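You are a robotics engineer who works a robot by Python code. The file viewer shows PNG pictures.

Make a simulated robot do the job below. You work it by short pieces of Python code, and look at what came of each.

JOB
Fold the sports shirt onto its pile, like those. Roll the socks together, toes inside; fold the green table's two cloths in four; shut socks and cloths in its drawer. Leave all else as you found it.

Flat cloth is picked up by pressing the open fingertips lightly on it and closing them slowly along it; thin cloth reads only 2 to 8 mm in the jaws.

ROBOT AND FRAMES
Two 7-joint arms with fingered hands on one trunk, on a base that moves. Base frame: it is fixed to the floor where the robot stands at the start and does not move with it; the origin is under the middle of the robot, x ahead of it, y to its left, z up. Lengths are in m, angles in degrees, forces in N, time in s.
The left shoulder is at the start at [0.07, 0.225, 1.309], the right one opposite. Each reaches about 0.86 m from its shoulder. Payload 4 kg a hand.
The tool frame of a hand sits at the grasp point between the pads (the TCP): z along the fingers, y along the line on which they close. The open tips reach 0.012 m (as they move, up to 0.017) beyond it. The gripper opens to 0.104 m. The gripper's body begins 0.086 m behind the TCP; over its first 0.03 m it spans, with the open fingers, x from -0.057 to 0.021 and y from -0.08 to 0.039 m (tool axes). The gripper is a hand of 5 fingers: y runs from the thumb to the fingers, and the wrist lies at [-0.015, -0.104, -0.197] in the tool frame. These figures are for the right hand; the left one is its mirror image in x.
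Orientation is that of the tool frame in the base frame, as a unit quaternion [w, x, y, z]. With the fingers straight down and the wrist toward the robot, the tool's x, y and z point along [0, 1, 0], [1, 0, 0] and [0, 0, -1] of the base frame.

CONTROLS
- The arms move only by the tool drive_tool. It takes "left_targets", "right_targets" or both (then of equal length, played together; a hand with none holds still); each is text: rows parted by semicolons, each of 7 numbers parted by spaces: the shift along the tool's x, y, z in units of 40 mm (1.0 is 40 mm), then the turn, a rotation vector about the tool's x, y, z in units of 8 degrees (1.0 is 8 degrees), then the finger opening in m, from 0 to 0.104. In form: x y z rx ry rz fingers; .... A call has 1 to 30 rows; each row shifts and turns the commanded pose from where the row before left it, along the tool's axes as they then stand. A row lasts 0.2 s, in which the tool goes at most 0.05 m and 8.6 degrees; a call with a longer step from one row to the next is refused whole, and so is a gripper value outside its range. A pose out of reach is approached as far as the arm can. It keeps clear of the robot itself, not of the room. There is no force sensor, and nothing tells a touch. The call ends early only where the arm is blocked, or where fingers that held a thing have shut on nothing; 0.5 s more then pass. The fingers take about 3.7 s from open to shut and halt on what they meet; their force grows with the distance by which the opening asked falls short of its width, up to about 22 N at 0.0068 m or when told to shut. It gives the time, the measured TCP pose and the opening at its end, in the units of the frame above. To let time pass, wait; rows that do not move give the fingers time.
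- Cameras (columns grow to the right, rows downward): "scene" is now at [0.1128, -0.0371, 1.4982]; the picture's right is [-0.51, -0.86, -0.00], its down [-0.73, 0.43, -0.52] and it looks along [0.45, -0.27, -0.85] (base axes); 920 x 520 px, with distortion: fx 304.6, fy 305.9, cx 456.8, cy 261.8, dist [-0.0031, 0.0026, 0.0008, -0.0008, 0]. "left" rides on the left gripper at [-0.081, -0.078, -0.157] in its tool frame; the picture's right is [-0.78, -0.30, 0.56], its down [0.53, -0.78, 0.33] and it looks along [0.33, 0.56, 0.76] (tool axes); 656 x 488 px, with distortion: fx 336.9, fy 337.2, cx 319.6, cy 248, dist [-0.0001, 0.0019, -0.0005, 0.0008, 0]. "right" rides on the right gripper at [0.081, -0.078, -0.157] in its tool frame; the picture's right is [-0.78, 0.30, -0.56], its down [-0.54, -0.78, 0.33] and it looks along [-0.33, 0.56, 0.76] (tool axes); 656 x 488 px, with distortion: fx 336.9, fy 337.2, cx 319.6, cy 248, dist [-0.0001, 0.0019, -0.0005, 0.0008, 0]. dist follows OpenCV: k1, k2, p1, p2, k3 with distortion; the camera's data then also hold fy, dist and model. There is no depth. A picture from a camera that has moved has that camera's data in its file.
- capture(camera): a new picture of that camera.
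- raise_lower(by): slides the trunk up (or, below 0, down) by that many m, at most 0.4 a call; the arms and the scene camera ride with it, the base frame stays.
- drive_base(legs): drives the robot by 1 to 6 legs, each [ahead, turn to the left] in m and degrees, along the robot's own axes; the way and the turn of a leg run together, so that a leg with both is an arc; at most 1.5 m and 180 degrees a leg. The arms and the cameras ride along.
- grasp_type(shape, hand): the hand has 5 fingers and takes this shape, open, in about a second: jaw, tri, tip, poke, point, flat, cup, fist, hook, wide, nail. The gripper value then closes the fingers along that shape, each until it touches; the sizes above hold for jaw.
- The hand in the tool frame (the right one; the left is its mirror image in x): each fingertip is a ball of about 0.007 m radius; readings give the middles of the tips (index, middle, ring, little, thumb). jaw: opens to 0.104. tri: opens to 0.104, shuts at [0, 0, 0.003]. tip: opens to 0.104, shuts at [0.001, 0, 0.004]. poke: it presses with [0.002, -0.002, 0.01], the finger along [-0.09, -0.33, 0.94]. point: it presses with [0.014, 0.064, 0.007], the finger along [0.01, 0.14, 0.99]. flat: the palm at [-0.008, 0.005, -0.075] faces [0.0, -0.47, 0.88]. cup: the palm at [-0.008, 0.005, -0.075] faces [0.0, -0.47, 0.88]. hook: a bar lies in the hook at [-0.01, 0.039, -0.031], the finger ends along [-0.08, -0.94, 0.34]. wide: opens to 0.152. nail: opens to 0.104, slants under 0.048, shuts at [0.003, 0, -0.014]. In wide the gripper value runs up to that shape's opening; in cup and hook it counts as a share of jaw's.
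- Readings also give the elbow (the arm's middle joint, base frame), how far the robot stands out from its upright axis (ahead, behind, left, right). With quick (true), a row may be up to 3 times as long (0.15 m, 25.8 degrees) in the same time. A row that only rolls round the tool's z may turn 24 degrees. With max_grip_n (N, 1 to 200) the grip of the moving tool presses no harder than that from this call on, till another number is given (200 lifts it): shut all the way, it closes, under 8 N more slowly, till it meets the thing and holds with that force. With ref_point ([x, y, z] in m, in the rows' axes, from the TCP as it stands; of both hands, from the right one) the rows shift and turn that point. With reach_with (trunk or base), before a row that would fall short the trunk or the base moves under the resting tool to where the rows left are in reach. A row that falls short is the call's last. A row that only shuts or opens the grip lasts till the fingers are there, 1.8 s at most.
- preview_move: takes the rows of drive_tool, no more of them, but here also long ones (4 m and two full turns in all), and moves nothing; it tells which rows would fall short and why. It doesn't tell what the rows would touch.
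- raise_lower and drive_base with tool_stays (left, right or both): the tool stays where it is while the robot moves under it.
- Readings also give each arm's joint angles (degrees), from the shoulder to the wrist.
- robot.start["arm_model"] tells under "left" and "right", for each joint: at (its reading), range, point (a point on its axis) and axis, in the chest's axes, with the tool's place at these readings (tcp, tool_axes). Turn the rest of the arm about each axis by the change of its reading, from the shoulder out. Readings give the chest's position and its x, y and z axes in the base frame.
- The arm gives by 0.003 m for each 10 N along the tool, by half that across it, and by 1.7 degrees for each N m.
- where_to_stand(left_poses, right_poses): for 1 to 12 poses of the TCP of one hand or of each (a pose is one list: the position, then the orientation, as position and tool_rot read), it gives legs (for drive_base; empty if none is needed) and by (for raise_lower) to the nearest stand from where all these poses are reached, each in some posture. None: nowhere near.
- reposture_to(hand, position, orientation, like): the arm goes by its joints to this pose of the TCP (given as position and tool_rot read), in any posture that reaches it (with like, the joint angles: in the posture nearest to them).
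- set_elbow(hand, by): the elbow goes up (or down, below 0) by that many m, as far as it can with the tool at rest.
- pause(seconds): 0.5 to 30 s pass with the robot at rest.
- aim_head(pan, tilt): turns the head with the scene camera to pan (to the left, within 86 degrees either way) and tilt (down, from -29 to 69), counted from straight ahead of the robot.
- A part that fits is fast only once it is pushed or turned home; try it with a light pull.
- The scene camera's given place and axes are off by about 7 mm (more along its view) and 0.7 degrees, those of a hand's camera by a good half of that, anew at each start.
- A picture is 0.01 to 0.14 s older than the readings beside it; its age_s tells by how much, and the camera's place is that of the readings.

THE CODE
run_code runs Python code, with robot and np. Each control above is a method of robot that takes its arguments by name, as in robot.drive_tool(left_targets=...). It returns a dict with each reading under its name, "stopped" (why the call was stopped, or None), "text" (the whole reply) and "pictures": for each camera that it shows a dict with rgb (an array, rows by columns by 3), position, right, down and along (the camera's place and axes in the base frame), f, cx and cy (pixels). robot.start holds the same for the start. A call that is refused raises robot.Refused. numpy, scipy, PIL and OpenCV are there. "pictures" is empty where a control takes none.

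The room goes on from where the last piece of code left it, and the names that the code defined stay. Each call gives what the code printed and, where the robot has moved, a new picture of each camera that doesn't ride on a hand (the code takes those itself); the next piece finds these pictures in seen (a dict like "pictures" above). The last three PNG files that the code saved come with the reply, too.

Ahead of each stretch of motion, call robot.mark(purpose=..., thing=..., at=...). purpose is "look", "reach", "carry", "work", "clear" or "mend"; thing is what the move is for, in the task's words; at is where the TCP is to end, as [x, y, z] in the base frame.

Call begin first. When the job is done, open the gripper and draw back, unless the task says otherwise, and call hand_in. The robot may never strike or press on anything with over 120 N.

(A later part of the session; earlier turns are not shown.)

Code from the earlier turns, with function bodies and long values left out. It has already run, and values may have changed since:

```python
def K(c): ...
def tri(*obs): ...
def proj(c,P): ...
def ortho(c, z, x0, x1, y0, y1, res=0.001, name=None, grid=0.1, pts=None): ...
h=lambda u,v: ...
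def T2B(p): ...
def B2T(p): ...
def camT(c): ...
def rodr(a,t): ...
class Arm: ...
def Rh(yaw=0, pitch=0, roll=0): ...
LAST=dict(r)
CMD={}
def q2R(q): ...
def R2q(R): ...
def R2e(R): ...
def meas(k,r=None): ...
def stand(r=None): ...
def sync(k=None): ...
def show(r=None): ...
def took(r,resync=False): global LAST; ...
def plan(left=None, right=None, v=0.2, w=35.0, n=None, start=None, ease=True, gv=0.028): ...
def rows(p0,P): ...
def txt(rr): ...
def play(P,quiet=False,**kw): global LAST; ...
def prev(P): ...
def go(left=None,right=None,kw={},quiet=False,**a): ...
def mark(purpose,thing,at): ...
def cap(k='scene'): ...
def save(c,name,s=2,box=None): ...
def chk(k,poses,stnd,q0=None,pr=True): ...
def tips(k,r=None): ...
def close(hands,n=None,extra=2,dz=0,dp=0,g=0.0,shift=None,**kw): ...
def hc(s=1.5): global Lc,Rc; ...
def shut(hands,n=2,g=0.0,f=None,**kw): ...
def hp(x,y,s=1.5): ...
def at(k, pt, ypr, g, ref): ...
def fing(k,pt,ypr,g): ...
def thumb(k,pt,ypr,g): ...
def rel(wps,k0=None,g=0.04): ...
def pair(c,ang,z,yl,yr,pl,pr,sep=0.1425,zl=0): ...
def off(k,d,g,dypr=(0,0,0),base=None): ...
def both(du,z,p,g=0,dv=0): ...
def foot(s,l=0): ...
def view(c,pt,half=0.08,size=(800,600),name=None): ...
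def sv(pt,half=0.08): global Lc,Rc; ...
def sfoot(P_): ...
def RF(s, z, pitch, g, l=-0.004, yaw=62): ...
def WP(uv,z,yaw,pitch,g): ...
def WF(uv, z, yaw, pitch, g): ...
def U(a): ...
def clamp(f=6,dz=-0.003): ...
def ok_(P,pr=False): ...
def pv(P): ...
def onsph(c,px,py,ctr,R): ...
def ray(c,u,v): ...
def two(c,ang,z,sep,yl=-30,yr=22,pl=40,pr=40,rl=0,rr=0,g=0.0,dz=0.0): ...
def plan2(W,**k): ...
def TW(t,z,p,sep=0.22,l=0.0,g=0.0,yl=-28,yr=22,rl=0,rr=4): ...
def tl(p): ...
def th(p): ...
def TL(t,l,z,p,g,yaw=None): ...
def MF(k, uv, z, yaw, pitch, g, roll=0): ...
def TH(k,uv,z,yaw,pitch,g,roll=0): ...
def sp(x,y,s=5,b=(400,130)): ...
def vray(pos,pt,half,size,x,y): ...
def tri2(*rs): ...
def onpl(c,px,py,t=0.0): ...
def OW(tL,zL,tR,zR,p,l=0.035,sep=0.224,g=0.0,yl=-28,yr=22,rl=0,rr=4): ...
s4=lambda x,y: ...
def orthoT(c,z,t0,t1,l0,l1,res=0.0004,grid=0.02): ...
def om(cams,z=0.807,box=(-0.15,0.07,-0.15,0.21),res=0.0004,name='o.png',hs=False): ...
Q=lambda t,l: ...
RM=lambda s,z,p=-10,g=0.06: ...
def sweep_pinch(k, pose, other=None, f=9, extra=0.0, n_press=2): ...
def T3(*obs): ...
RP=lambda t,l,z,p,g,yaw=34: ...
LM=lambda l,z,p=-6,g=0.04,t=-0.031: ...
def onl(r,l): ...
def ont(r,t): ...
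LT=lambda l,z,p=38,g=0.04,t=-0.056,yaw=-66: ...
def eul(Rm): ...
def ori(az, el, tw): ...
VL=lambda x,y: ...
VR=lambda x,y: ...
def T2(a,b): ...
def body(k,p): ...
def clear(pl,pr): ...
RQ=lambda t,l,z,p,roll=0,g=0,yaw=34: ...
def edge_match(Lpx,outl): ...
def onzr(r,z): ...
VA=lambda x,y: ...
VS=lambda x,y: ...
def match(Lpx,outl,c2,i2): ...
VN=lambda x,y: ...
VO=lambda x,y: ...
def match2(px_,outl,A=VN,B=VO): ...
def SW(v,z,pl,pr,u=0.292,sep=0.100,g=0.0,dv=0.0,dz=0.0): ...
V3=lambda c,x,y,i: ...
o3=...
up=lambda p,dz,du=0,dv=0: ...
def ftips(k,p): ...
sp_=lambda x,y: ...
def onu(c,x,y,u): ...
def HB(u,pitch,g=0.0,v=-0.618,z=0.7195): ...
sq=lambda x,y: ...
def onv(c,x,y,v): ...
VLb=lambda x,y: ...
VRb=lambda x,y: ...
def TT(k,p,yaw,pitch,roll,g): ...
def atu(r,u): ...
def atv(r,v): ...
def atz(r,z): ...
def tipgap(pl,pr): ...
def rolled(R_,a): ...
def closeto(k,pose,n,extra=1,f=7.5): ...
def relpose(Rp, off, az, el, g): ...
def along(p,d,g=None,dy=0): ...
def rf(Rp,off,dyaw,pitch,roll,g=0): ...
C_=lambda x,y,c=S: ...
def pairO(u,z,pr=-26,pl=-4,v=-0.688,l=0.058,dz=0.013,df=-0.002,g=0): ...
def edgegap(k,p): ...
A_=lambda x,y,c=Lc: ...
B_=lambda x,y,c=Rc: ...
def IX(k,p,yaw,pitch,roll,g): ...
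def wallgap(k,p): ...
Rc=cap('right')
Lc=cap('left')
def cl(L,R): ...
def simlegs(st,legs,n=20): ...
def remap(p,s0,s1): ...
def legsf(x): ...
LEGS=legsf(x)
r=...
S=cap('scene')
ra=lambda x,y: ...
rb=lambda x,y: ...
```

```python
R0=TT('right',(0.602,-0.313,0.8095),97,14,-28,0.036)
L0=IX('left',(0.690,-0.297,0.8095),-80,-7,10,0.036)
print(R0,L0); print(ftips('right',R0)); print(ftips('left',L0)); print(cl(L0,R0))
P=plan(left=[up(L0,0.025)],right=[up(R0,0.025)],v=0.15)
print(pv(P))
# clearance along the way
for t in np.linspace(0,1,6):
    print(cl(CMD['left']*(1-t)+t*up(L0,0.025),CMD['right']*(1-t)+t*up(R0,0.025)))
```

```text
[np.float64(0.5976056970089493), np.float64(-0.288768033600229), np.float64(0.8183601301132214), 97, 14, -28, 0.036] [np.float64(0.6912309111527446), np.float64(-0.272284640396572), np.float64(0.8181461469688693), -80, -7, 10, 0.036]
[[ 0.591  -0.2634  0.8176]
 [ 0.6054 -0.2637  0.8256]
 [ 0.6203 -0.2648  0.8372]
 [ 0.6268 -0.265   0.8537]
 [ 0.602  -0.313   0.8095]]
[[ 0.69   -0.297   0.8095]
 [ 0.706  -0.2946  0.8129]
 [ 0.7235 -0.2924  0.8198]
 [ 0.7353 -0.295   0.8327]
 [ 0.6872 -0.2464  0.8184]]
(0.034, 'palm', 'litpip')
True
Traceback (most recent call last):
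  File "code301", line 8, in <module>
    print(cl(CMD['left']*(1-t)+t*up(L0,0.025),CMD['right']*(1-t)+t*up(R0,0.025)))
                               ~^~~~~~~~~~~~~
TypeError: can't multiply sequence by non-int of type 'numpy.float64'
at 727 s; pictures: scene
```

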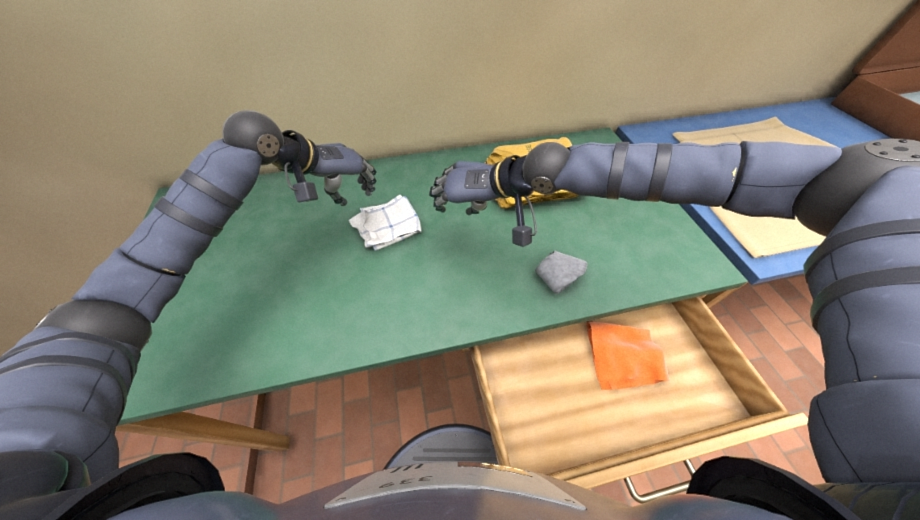

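```python
R0=np.array(TT('right',(0.602,-0.313,0.8095),97,11,-28,0.036),float)
L0=np.array(IX('left',(0.690,-0.297,0.8095),-80,-4,10,0.036),float)
print(ftips('right',R0)[[0,4]]); print(ftips('left',L0)[[0,4]])
La,Ra=np.array(up(L0,0.022)),np.array(up(R0,0.022))
cs=[cl(CMD['left']*(1-t)+t*La,CMD['right']*(1-t)+t*Ra) for t in np.linspace(0,1,6)]; print(cs)
if min(c[0] for c in cs)>0.015:
    mark('reach','white cloth',R0[:3])
    go(left=[La],right=[Ra],v=0.15)
    S=cap('scene'); hc()
```

```text
[[ 0.5909 -0.2631  0.8149]
 [ 0.602  -0.313   0.8095]]
[[ 0.69   -0.297   0.8095]
 [ 0.6871 -0.246   0.8157]]
[(0.128, 'pip', 'litpip'), (0.093, 'mcp', 'litpip'), (0.06, 'mcp', 'litpip'), (0.036, 'mcp', 'litpip'), (0.034, 'mcp', 'litpip'), (0.034, 'palm', 'litpip')]
t 729.4 stopped None stand [ -0.0312  -0.2567   1.1888 -12.4011] out [0.77, 0.27, 0.38, 0.34]
  left [  0.6906  -0.2724   0.839  -79.9814  -3.8677   9.9385   0.0367] err [-0.0006 -0.0006  0.0001] q [60.3, 15.6, -45.4, 46.6, 66.4, -65.0, -57.2] elb [ 0.381 -0.04   1.042]
  right [  0.5977  -0.2883   0.8389  96.8489  11.083  -28.1161   0.0365] err [ 0.0001  0.0001 -0.0002] q [66.4, 10.0, -83.1, 56.8, 115.3, -40.0, -94.7] elb [ 0.276 -0.593  1.06 ]
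at 729 s; pictures: scene, h.png
```

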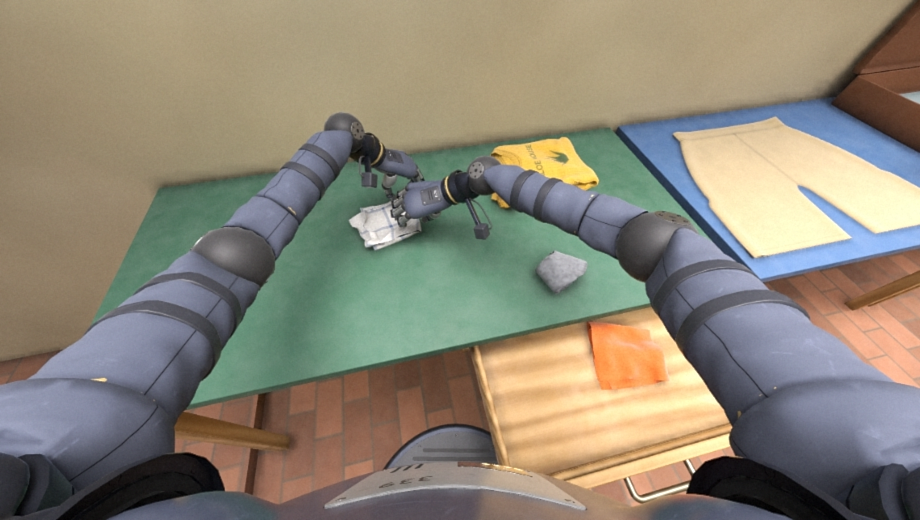

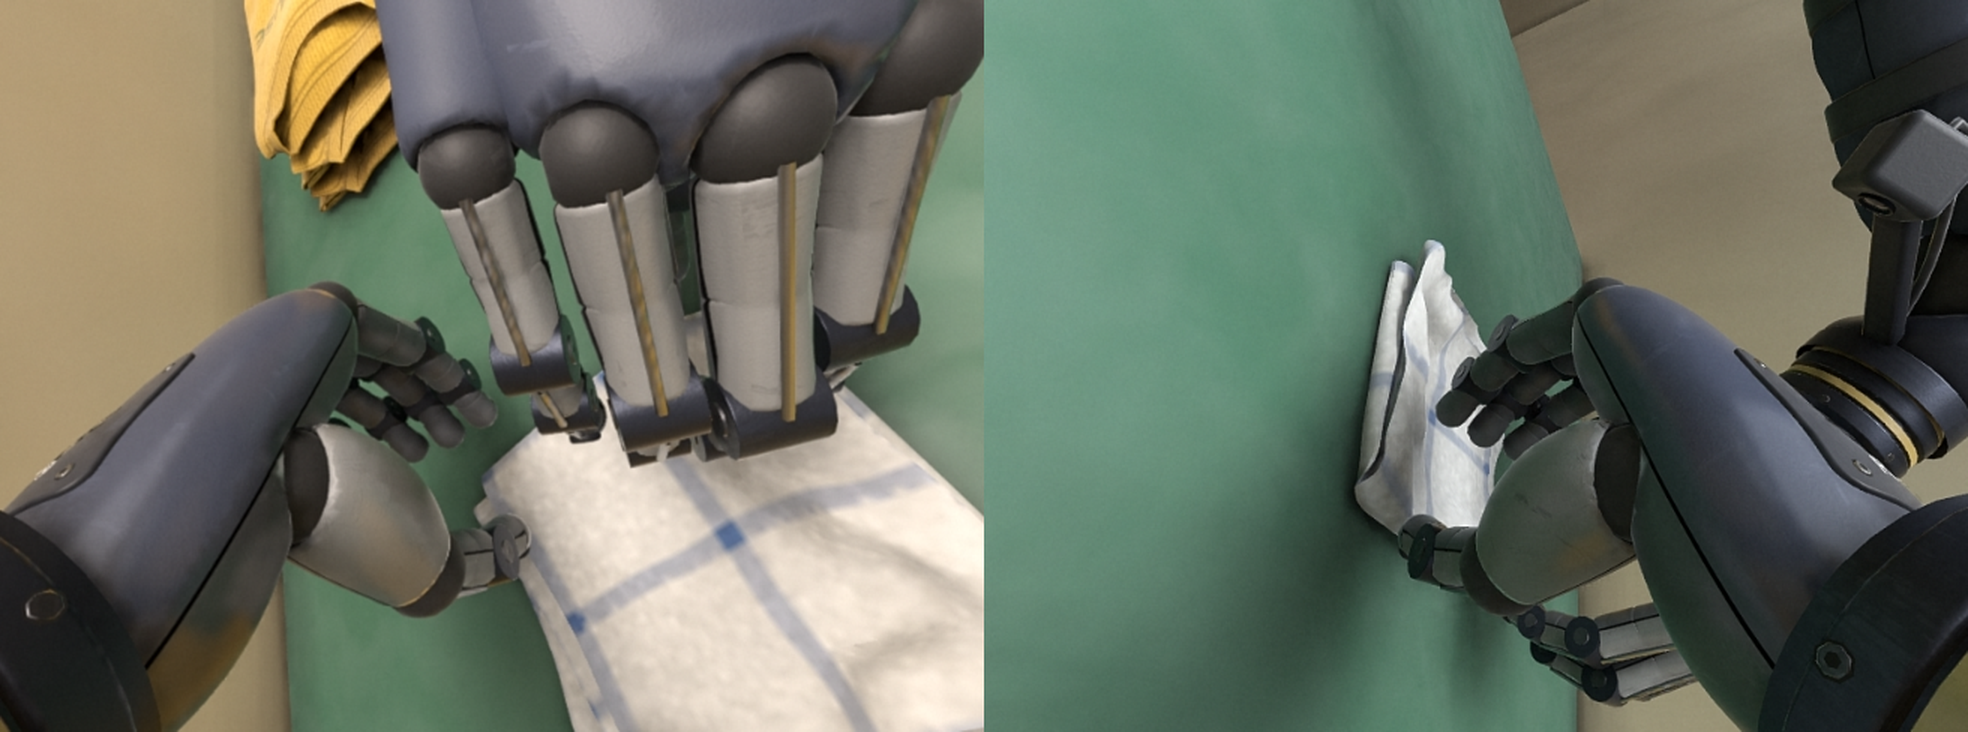

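```python
import cv2
from PIL import Image
def projc(c,p):
    d=np.array(p)-np.array(c['position']); z=d@np.array(c['along'])
    return c['cx']+c['f']*(d@np.array(c['right']))/z, c['cy']+c['f']*(d@np.array(c['down']))/z
def drawpts(c,pts,box,name,s=4):
    x0,y0,x1,y1=box
    im=cv2.resize(np.ascontiguousarray(c['rgb'][y0:y1,x0:x1]),None,fx=s,fy=s,interpolation=cv2.INTER_CUBIC)
    for p in pts:
        x,y=projc(c,p); d=np.linalg.norm(np.array(p)-c['position'])
        cv2.circle(im,(int((x-x0+.5)*s),int((y-y0+.5)*s)),int(0.007/d*c['f']*s),(255,0,0),1)
        x,y=projc(c,np.array(p)-[0,0,0.007]); cv2.circle(im,(int((x-x0+.5)*s),int((y-y0+.5)*s)),3,(255,0,0),-1)
    Image.fromarray(im).save(name)
pts=list(ftips('left',L0)[[0,1,4]])+list(ftips('right',R0)[[0,4]])
drawpts(Lc,pts+list(tips('left')[[0,4]]),(260,220,500,450),'a.png')
drawpts(Rc,pts+list(tips('right')[[0,4]]),(200,200,420,430),'b.png')
o3(0.808,(0.53,0.76,-0.33,-0.10),cams=(Lc,S,Rc))
```

```text
at 729 s; pictures: a.png, b.png, o.png
```

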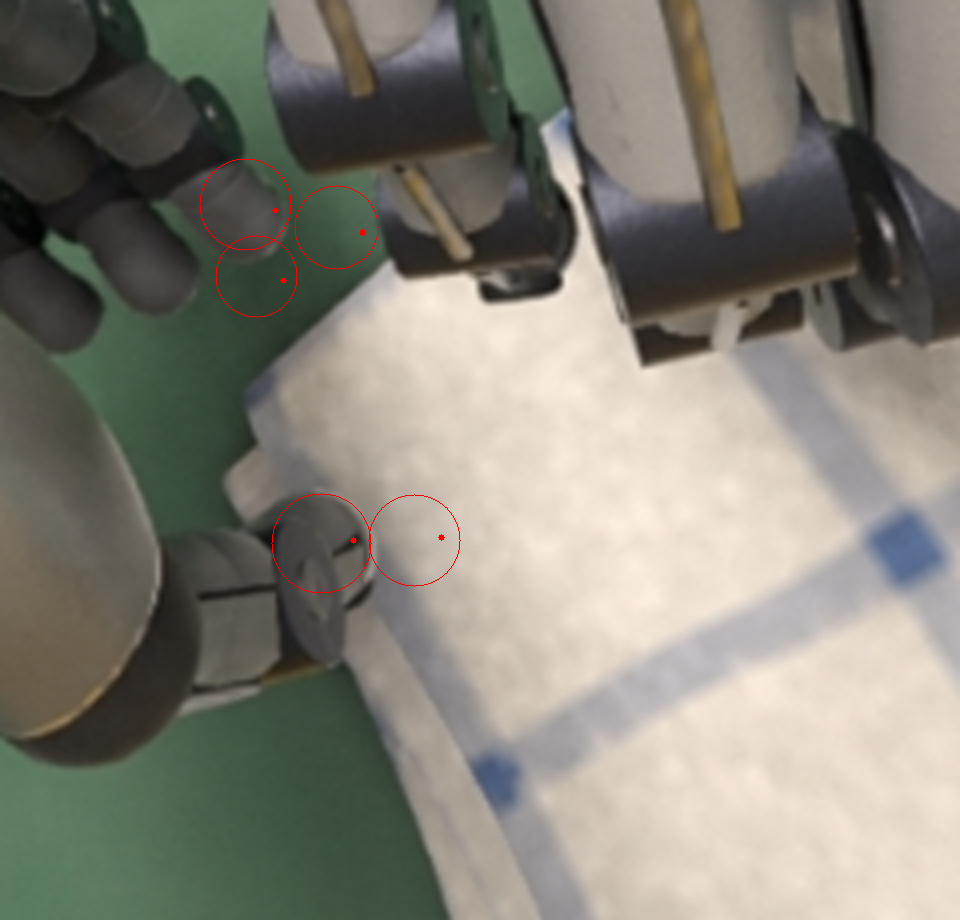

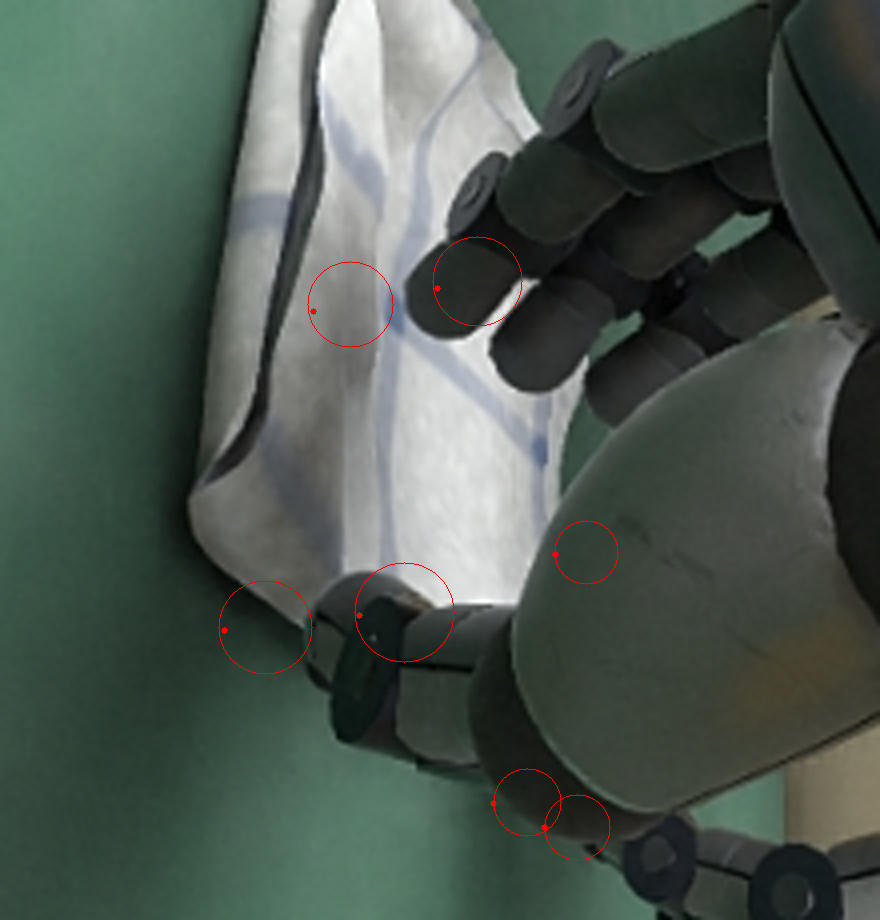

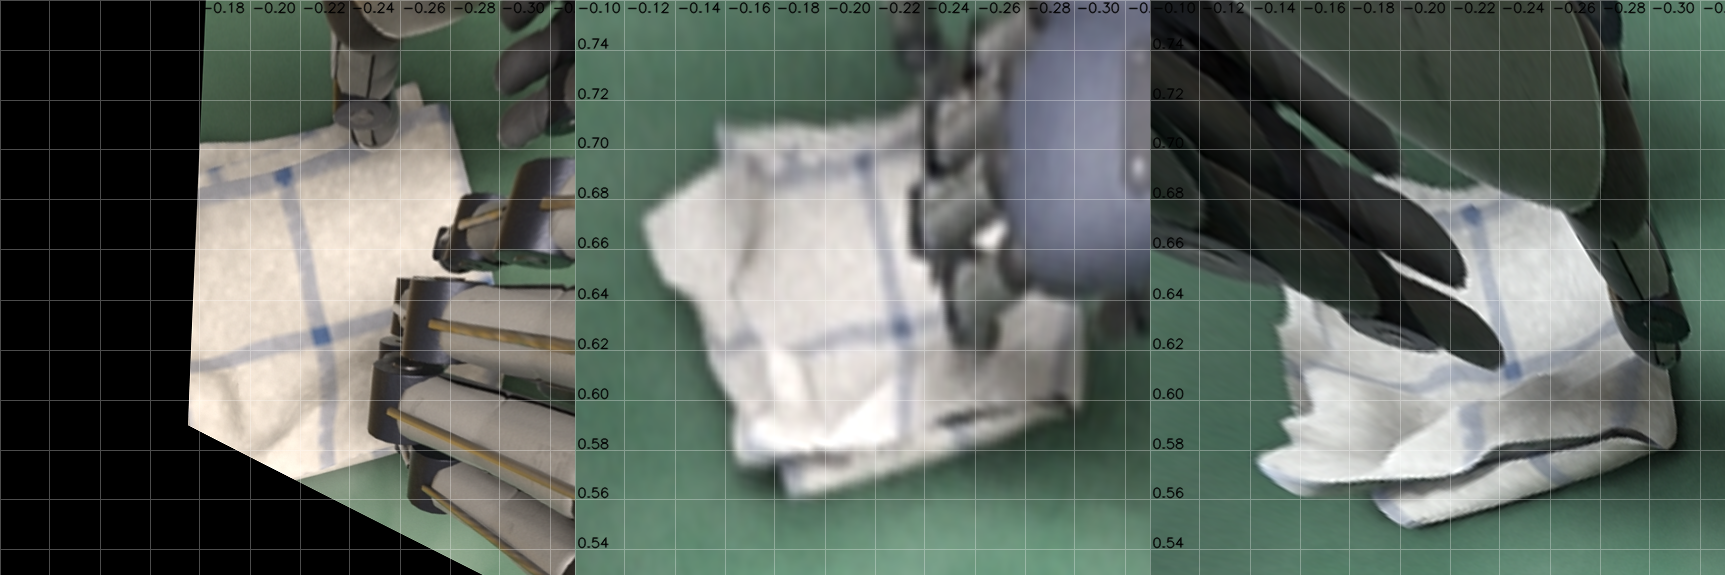

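```python
import dis
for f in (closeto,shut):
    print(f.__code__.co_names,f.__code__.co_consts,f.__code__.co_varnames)
print(P.keys() if hasattr(P,'keys') else type(P))
print({k:(v if not hasattr(v,'shape') else v.shape) for k,v in P.items()} if hasattr(P,'keys') else P)
dis.dis(closeto)
```

```text
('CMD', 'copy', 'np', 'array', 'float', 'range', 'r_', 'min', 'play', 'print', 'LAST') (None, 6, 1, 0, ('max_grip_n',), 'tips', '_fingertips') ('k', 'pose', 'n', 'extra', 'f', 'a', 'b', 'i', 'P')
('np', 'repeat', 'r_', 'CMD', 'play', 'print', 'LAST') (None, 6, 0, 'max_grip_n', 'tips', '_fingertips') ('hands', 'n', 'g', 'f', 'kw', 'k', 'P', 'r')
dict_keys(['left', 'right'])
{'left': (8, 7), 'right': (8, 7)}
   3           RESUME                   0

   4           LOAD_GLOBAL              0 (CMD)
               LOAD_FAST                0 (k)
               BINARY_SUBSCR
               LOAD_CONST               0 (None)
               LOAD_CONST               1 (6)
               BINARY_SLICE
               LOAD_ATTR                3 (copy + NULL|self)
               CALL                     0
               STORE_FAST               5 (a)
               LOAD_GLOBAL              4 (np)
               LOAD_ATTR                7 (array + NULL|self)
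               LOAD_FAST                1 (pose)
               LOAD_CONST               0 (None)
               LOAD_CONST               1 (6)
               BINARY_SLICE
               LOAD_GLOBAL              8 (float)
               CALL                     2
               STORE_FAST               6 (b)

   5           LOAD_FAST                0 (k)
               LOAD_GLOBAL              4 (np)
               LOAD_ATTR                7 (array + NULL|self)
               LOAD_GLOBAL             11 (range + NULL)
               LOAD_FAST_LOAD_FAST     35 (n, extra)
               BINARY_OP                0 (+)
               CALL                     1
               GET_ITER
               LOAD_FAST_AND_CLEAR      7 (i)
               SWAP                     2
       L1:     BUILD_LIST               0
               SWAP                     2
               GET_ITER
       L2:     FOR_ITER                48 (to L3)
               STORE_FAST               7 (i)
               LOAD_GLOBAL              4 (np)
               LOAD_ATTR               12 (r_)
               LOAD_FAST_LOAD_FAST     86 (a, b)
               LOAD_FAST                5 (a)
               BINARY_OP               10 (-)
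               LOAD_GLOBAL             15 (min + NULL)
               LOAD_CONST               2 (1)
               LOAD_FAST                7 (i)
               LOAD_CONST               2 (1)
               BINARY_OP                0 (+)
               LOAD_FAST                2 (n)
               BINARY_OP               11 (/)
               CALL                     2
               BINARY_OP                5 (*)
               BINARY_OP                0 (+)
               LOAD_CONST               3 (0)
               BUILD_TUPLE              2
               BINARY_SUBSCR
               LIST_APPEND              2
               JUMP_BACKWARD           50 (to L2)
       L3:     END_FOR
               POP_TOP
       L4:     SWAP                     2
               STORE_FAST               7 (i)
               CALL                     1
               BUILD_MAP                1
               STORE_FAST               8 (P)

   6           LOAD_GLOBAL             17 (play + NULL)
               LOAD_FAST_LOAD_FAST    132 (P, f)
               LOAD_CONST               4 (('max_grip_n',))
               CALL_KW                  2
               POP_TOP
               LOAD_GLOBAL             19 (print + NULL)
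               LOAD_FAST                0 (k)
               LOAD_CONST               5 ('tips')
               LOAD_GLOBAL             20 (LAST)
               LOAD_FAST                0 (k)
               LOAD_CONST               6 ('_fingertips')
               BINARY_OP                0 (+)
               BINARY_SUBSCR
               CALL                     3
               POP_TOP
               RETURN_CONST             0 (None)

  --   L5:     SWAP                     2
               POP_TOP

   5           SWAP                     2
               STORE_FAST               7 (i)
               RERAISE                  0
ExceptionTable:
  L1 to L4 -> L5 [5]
at 729 s; pictures: none, as the robot has not moved
```

```python
R0=np.array(TT('right',(0.604,-0.313,0.8095),90,11,-28,0.036),float)
L0=np.array(IX('left',(0.690,-0.296,0.8095),-80,-4,10,0.036),float)
print(ftips('right',R0)[[0,4]],cl(L0,R0))
go(left=[up(L0,0.01),L0],right=[up(R0,0.01),R0],v=0.05)
print(tips('left')[[0,4]],tips('right')[[0,4]])
hc()
```

```text
[[ 0.5991 -0.2621  0.8149]
 [ 0.604  -0.313   0.8095]] (0.026, 'palm', 'litpip')
t 730.8 stopped None stand [ -0.0315  -0.2569   1.1888 -12.4011] out [0.77, 0.27, 0.37, 0.33]
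  left [  0.6906  -0.2714   0.8168 -79.9435  -3.9548  10.0863   0.0367] err [-0.0005 -0.0006 -0.0001] q [59.3, 14.5, -45.1, 43.5, 66.5, -62.7, -59.8] elb [ 0.379 -0.046  1.036]
  right [  0.6023  -0.2882   0.8176  90.1282  11.1205 -27.922    0.0367] err [-0.0003 -0.0002  0.0005] q [66.0, 9.9, -87.6, 57.9, 113.1, -31.3, -87.6] elb [ 0.274 -0.592  1.056]
[[ 0.6897 -0.2966  0.8102]
 [ 0.687  -0.2456  0.8151]] [[ 0.5991 -0.2619  0.8158]
 [ 0.6042 -0.3123  0.8097]]
at 731 s; pictures: scene, h.png
```

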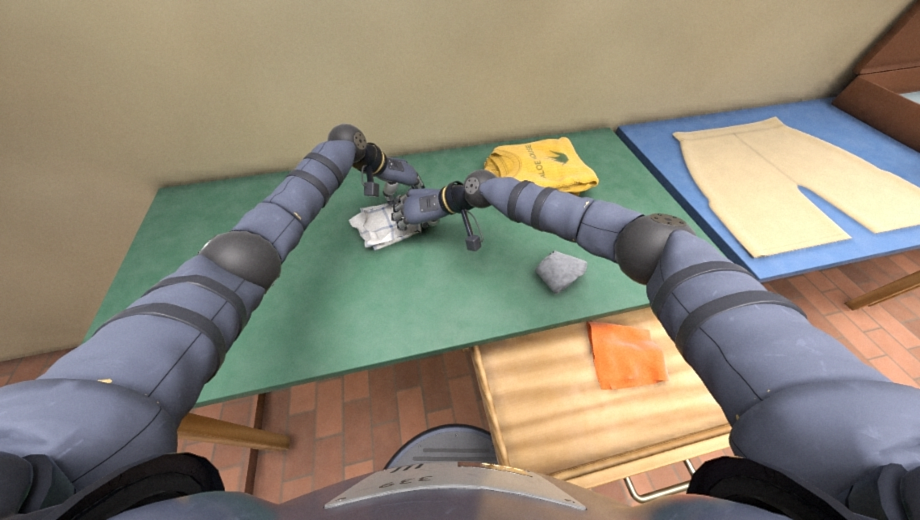

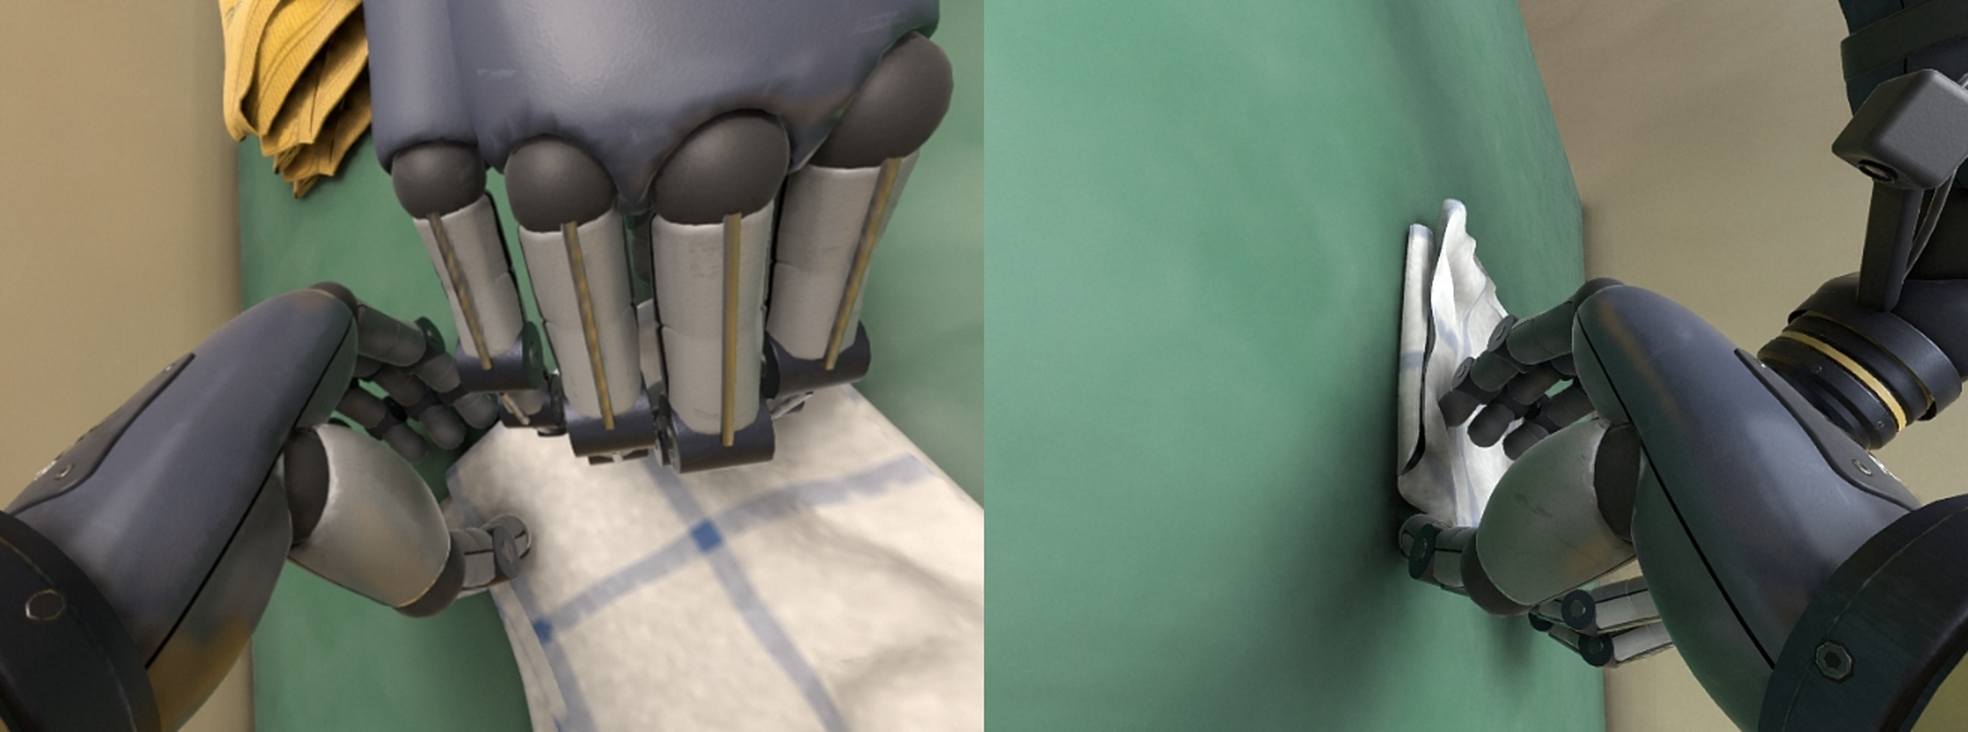

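```python
def closeboth(PL,PR,n,extra=1,f=7.5):
    P={}
    for k,pose in (('left',PL),('right',PR)):
        a=CMD[k][:6].copy(); b=np.array(pose[:6],float)
        P[k]=np.array([np.r_[a+(b-a)*min(1,(i+1)/n),0] for i in range(n+extra)])
    play(P,max_grip_n=f)
    for k in P: print(k,LAST[k+'_fingertips'])
R1=np.array(IX('right',(0.599,-0.263,0.8128),90,17,-28,0.006),float)
L1=np.array(TT('left',(0.687,-0.247,0.8125),-80,-4,10,0.006),float)
print(ftips('right',R1)[[0,4]],ftips('left',L1)[[0,4]],cl(L1,R1))
mark('work','white cloth',R1[:3])
closeboth(L1,R1,6,2)
hc()
```

```text
[[ 0.599  -0.263   0.8128]
 [ 0.6039 -0.2844  0.8109]] [[ 0.6847 -0.2685  0.8084]
 [ 0.687  -0.247   0.8125]] (0.025, 'palm', 'litpip')
t 732.8 stopped None stand [ -0.0316  -0.2567   1.1888 -12.3954] out [0.76, 0.27, 0.38, 0.33]
  left [  0.6873  -0.2584   0.8155 -79.9435  -3.9548  10.0863   0.    ] err [-0.0011 -0.0003  0.0008] q [57.8, 16.7, -44.7, 46.5, 66.7, -63.3, -59.4] elb [ 0.375 -0.033  1.031]
  right [  0.6025  -0.2748   0.8171  89.9757  16.9585 -27.7996   0.    ] err [-0.     -0.0002  0.0005] q [61.6, 8.8, -81.2, 55.4, 117.1, -32.6, -94.8] elb [ 0.267 -0.584  1.035]
left [[-0.0058, 0.0049, 0.0054], [0.0115, 0.0023, 0.0047], [0.0282, 0.0, -0.0001], [0.0414, 0.0019, -0.0122], [0.0, -0.0123, 0.0038]]
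right [[0.0066, 0.0037, 0.0046], [-0.0114, 0.0023, 0.0055], [-0.0273, -0.0003, -0.0005], [-0.0414, 0.0017, -0.0124], [-0.0011, -0.012, 0.0041]]
at 733 s; pictures: scene, h.png
```

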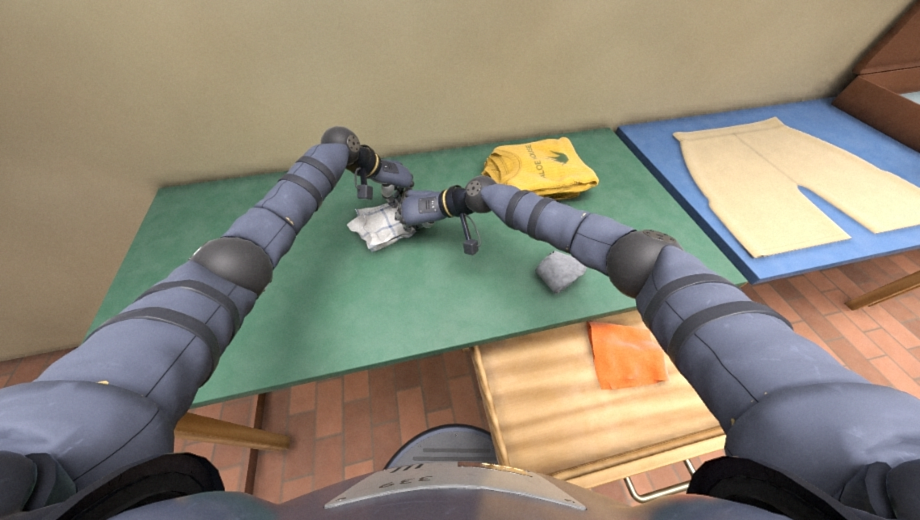

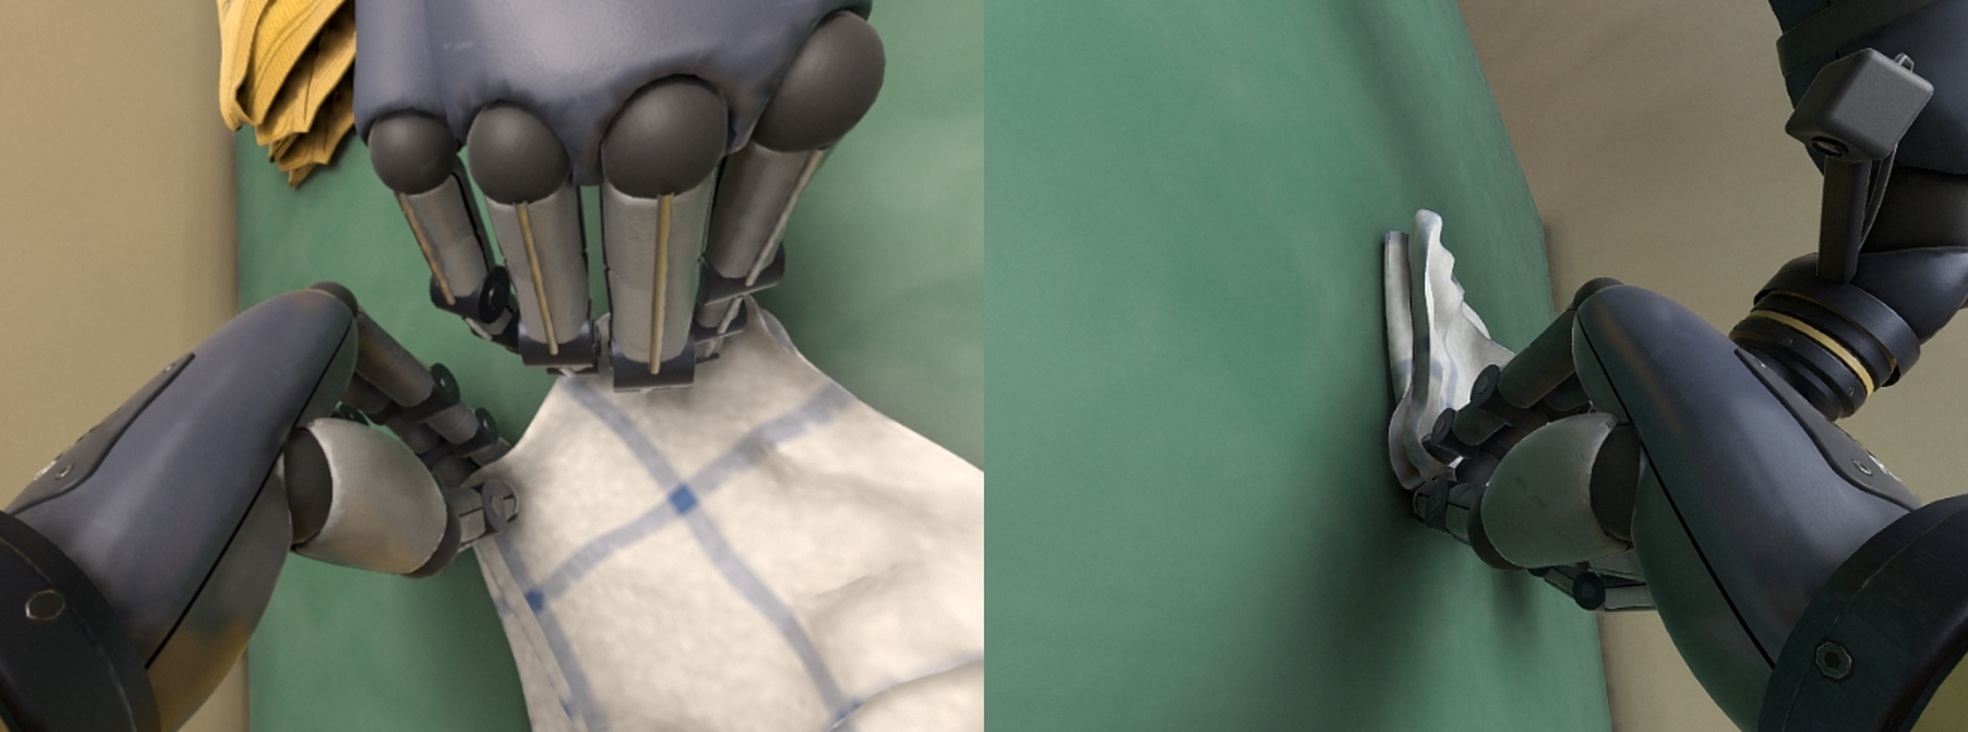

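```python
mark('carry','white cloth',(0.58,-0.275,0.89))
go(left=[up(CMD['left'],0.025,-0.003,0.002),up(CMD['left'],0.075,-0.02,0.0)],right=[up(CMD['right'],0.025,-0.003,0.002),up(CMD['right'],0.075,-0.02,0.0)],v=0.08)
for k in ('left','right'): print(LAST[k+'_fingertips'])
hc(); S=cap('scene'); view(S,(0.62,-0.23,0.84),0.13,(900,700),name='a.png')
```

```text
t 734.7 stopped None stand [ -0.0311  -0.2567   1.1886 -12.4011] out [0.74, 0.27, 0.42, 0.36]
  left [  0.6682  -0.2582   0.8893 -79.8442  -3.8587   9.9506   0.    ] err [-0.0002 -0.0001 -0.0004] q [59.2, 22.0, -44.0, 62.3, 65.5, -71.9, -48.1] elb [ 0.377 -0.003  1.041]
  right [  0.5829  -0.2749   0.8912  89.9452  16.85   -27.7798   0.    ] err [ 0.0004 -0.0002 -0.0004] q [71.5, 16.1, -88.2, 72.1, 112.4, -28.4, -76.2] elb [ 0.272 -0.628  1.087]
[[-0.0058, 0.0033, 0.0038], [0.0107, 0.0005, 0.0049], [0.0282, 0.0, -0.0001], [0.0421, 0.0002, -0.0123], [-0.0005, -0.0112, 0.003]]
[[0.0069, 0.0038, 0.0035], [-0.0111, 0.0033, 0.005], [-0.0273, -0.0003, -0.0005], [-0.0414, 0.0017, -0.0124], [-0.0002, -0.0106, 0.004]]
at 735 s; pictures: scene, h.png, a.png
```

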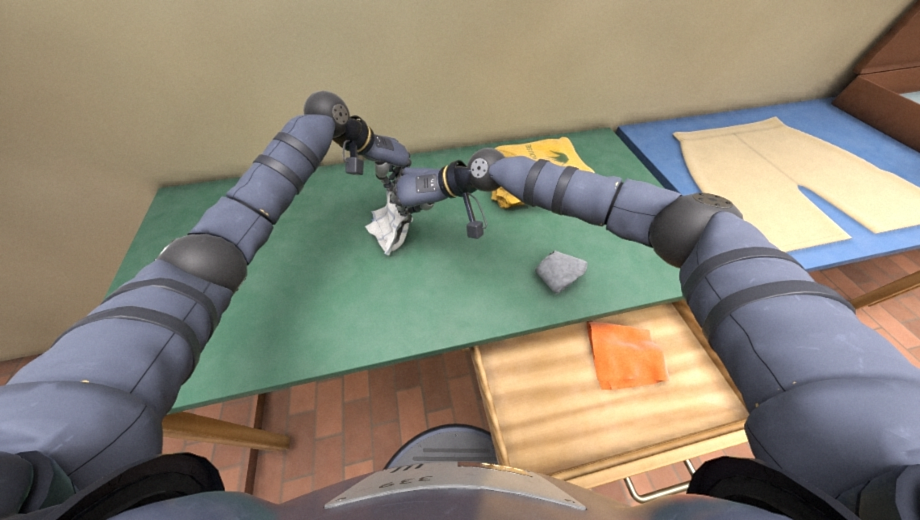

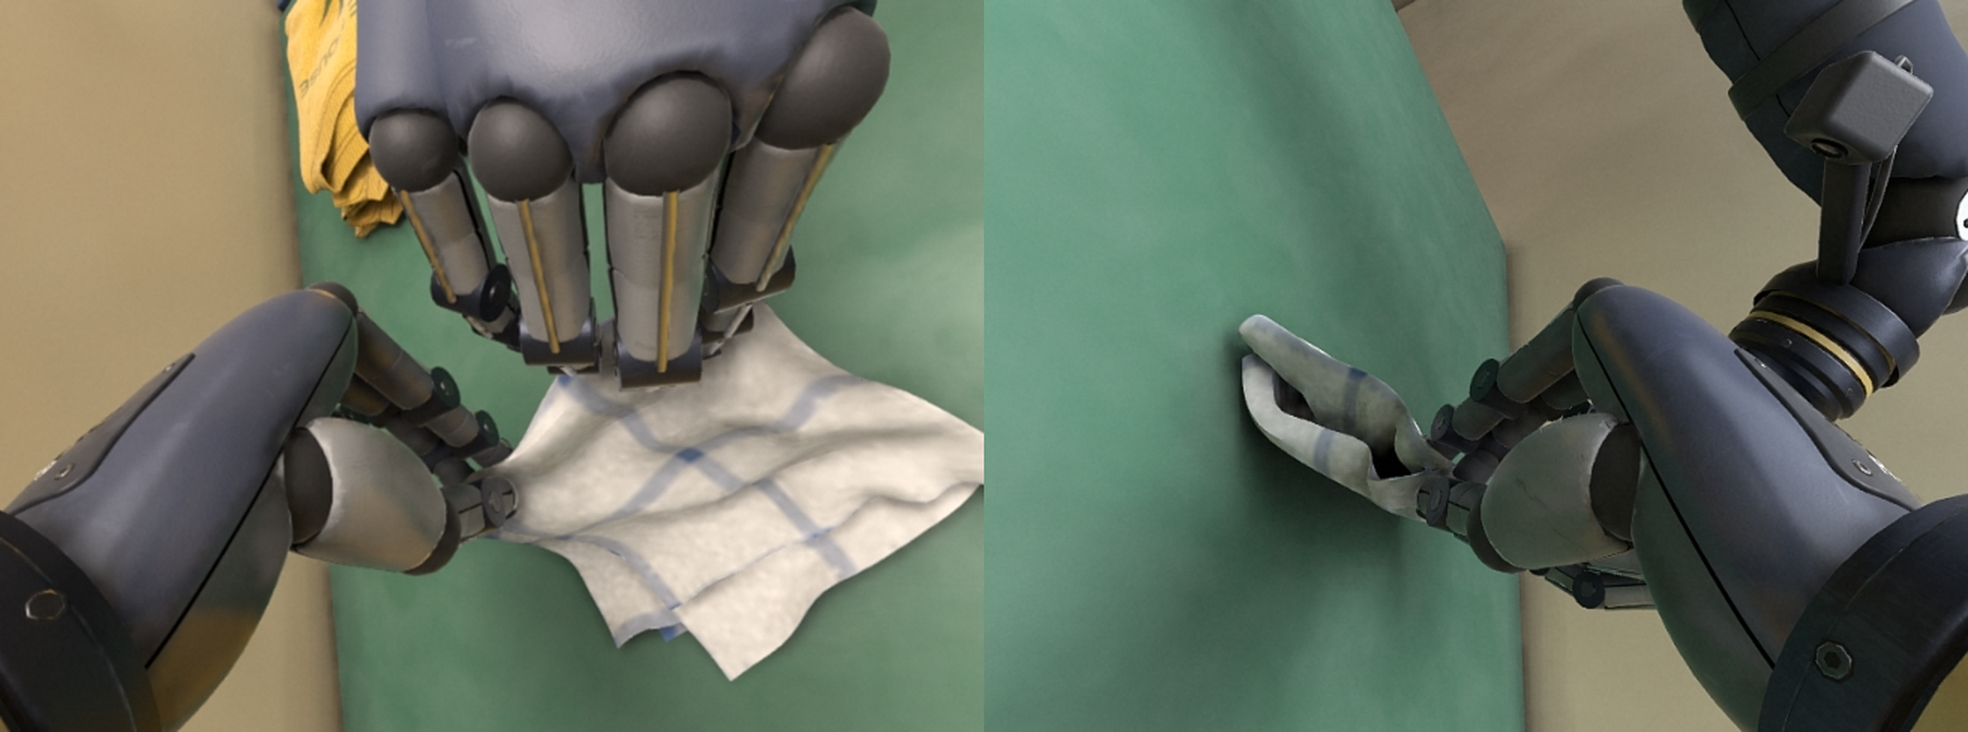

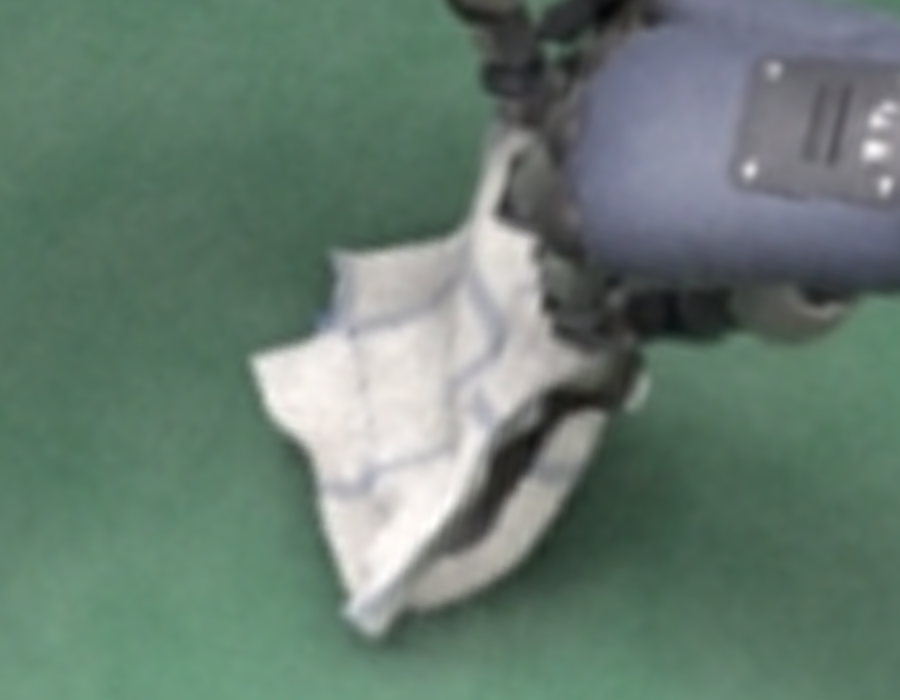

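```python
mark('carry','white cloth',(0.46,-0.29,0.965))
go(left=[up(CMD['left'],0.05,-0.03,0.0),up(CMD['left'],0.075,-0.12,-0.015)],right=[up(CMD['right'],0.05,-0.03,0.0),up(CMD['right'],0.075,-0.12,-0.015)],v=0.12)
for k in ('left','right'): print(LAST[k+'_fingertips'])
hc(); S=cap('scene'); view(S,(0.5,-0.28,0.9),0.13,(900,700),name='a.png')
```

```text
t 737.2 stopped None stand [ -0.0311  -0.2567   1.1872 -12.4011] out [0.62, 0.27, 0.46, 0.45]
  left [  0.5477  -0.2733   0.9642 -79.8442  -3.8587   9.9506   0.    ] err [-0.0008 -0.0002 -0.0005] q [55.7, 31.1, -44.4, 98.5, 64.4, -82.8, -22.1] elb [0.361 0.05  1.036]
  right [  0.4624  -0.2893   0.9667  89.9757  16.9585 -27.7996   0.    ] err [-0.0001  0.0003  0.0001] q [95.6, 30.3, -110.7, 108.9, 84.2, -11.6, -26.1] elb [ 0.243 -0.701  1.209]
[[-0.0058, 0.0033, 0.0038], [0.0107, 0.0005, 0.0049], [0.0282, 0.0, -0.0001], [0.0421, 0.0002, -0.0123], [-0.0005, -0.0112, 0.003]]
[[0.0047, 0.0032, 0.0043], [-0.0123, 0.0027, 0.0049], [-0.0273, -0.0003, -0.0005], [-0.0414, 0.0017, -0.0124], [-0.0008, -0.011, 0.0034]]
at 738 s; pictures: scene, h.png, a.png
```

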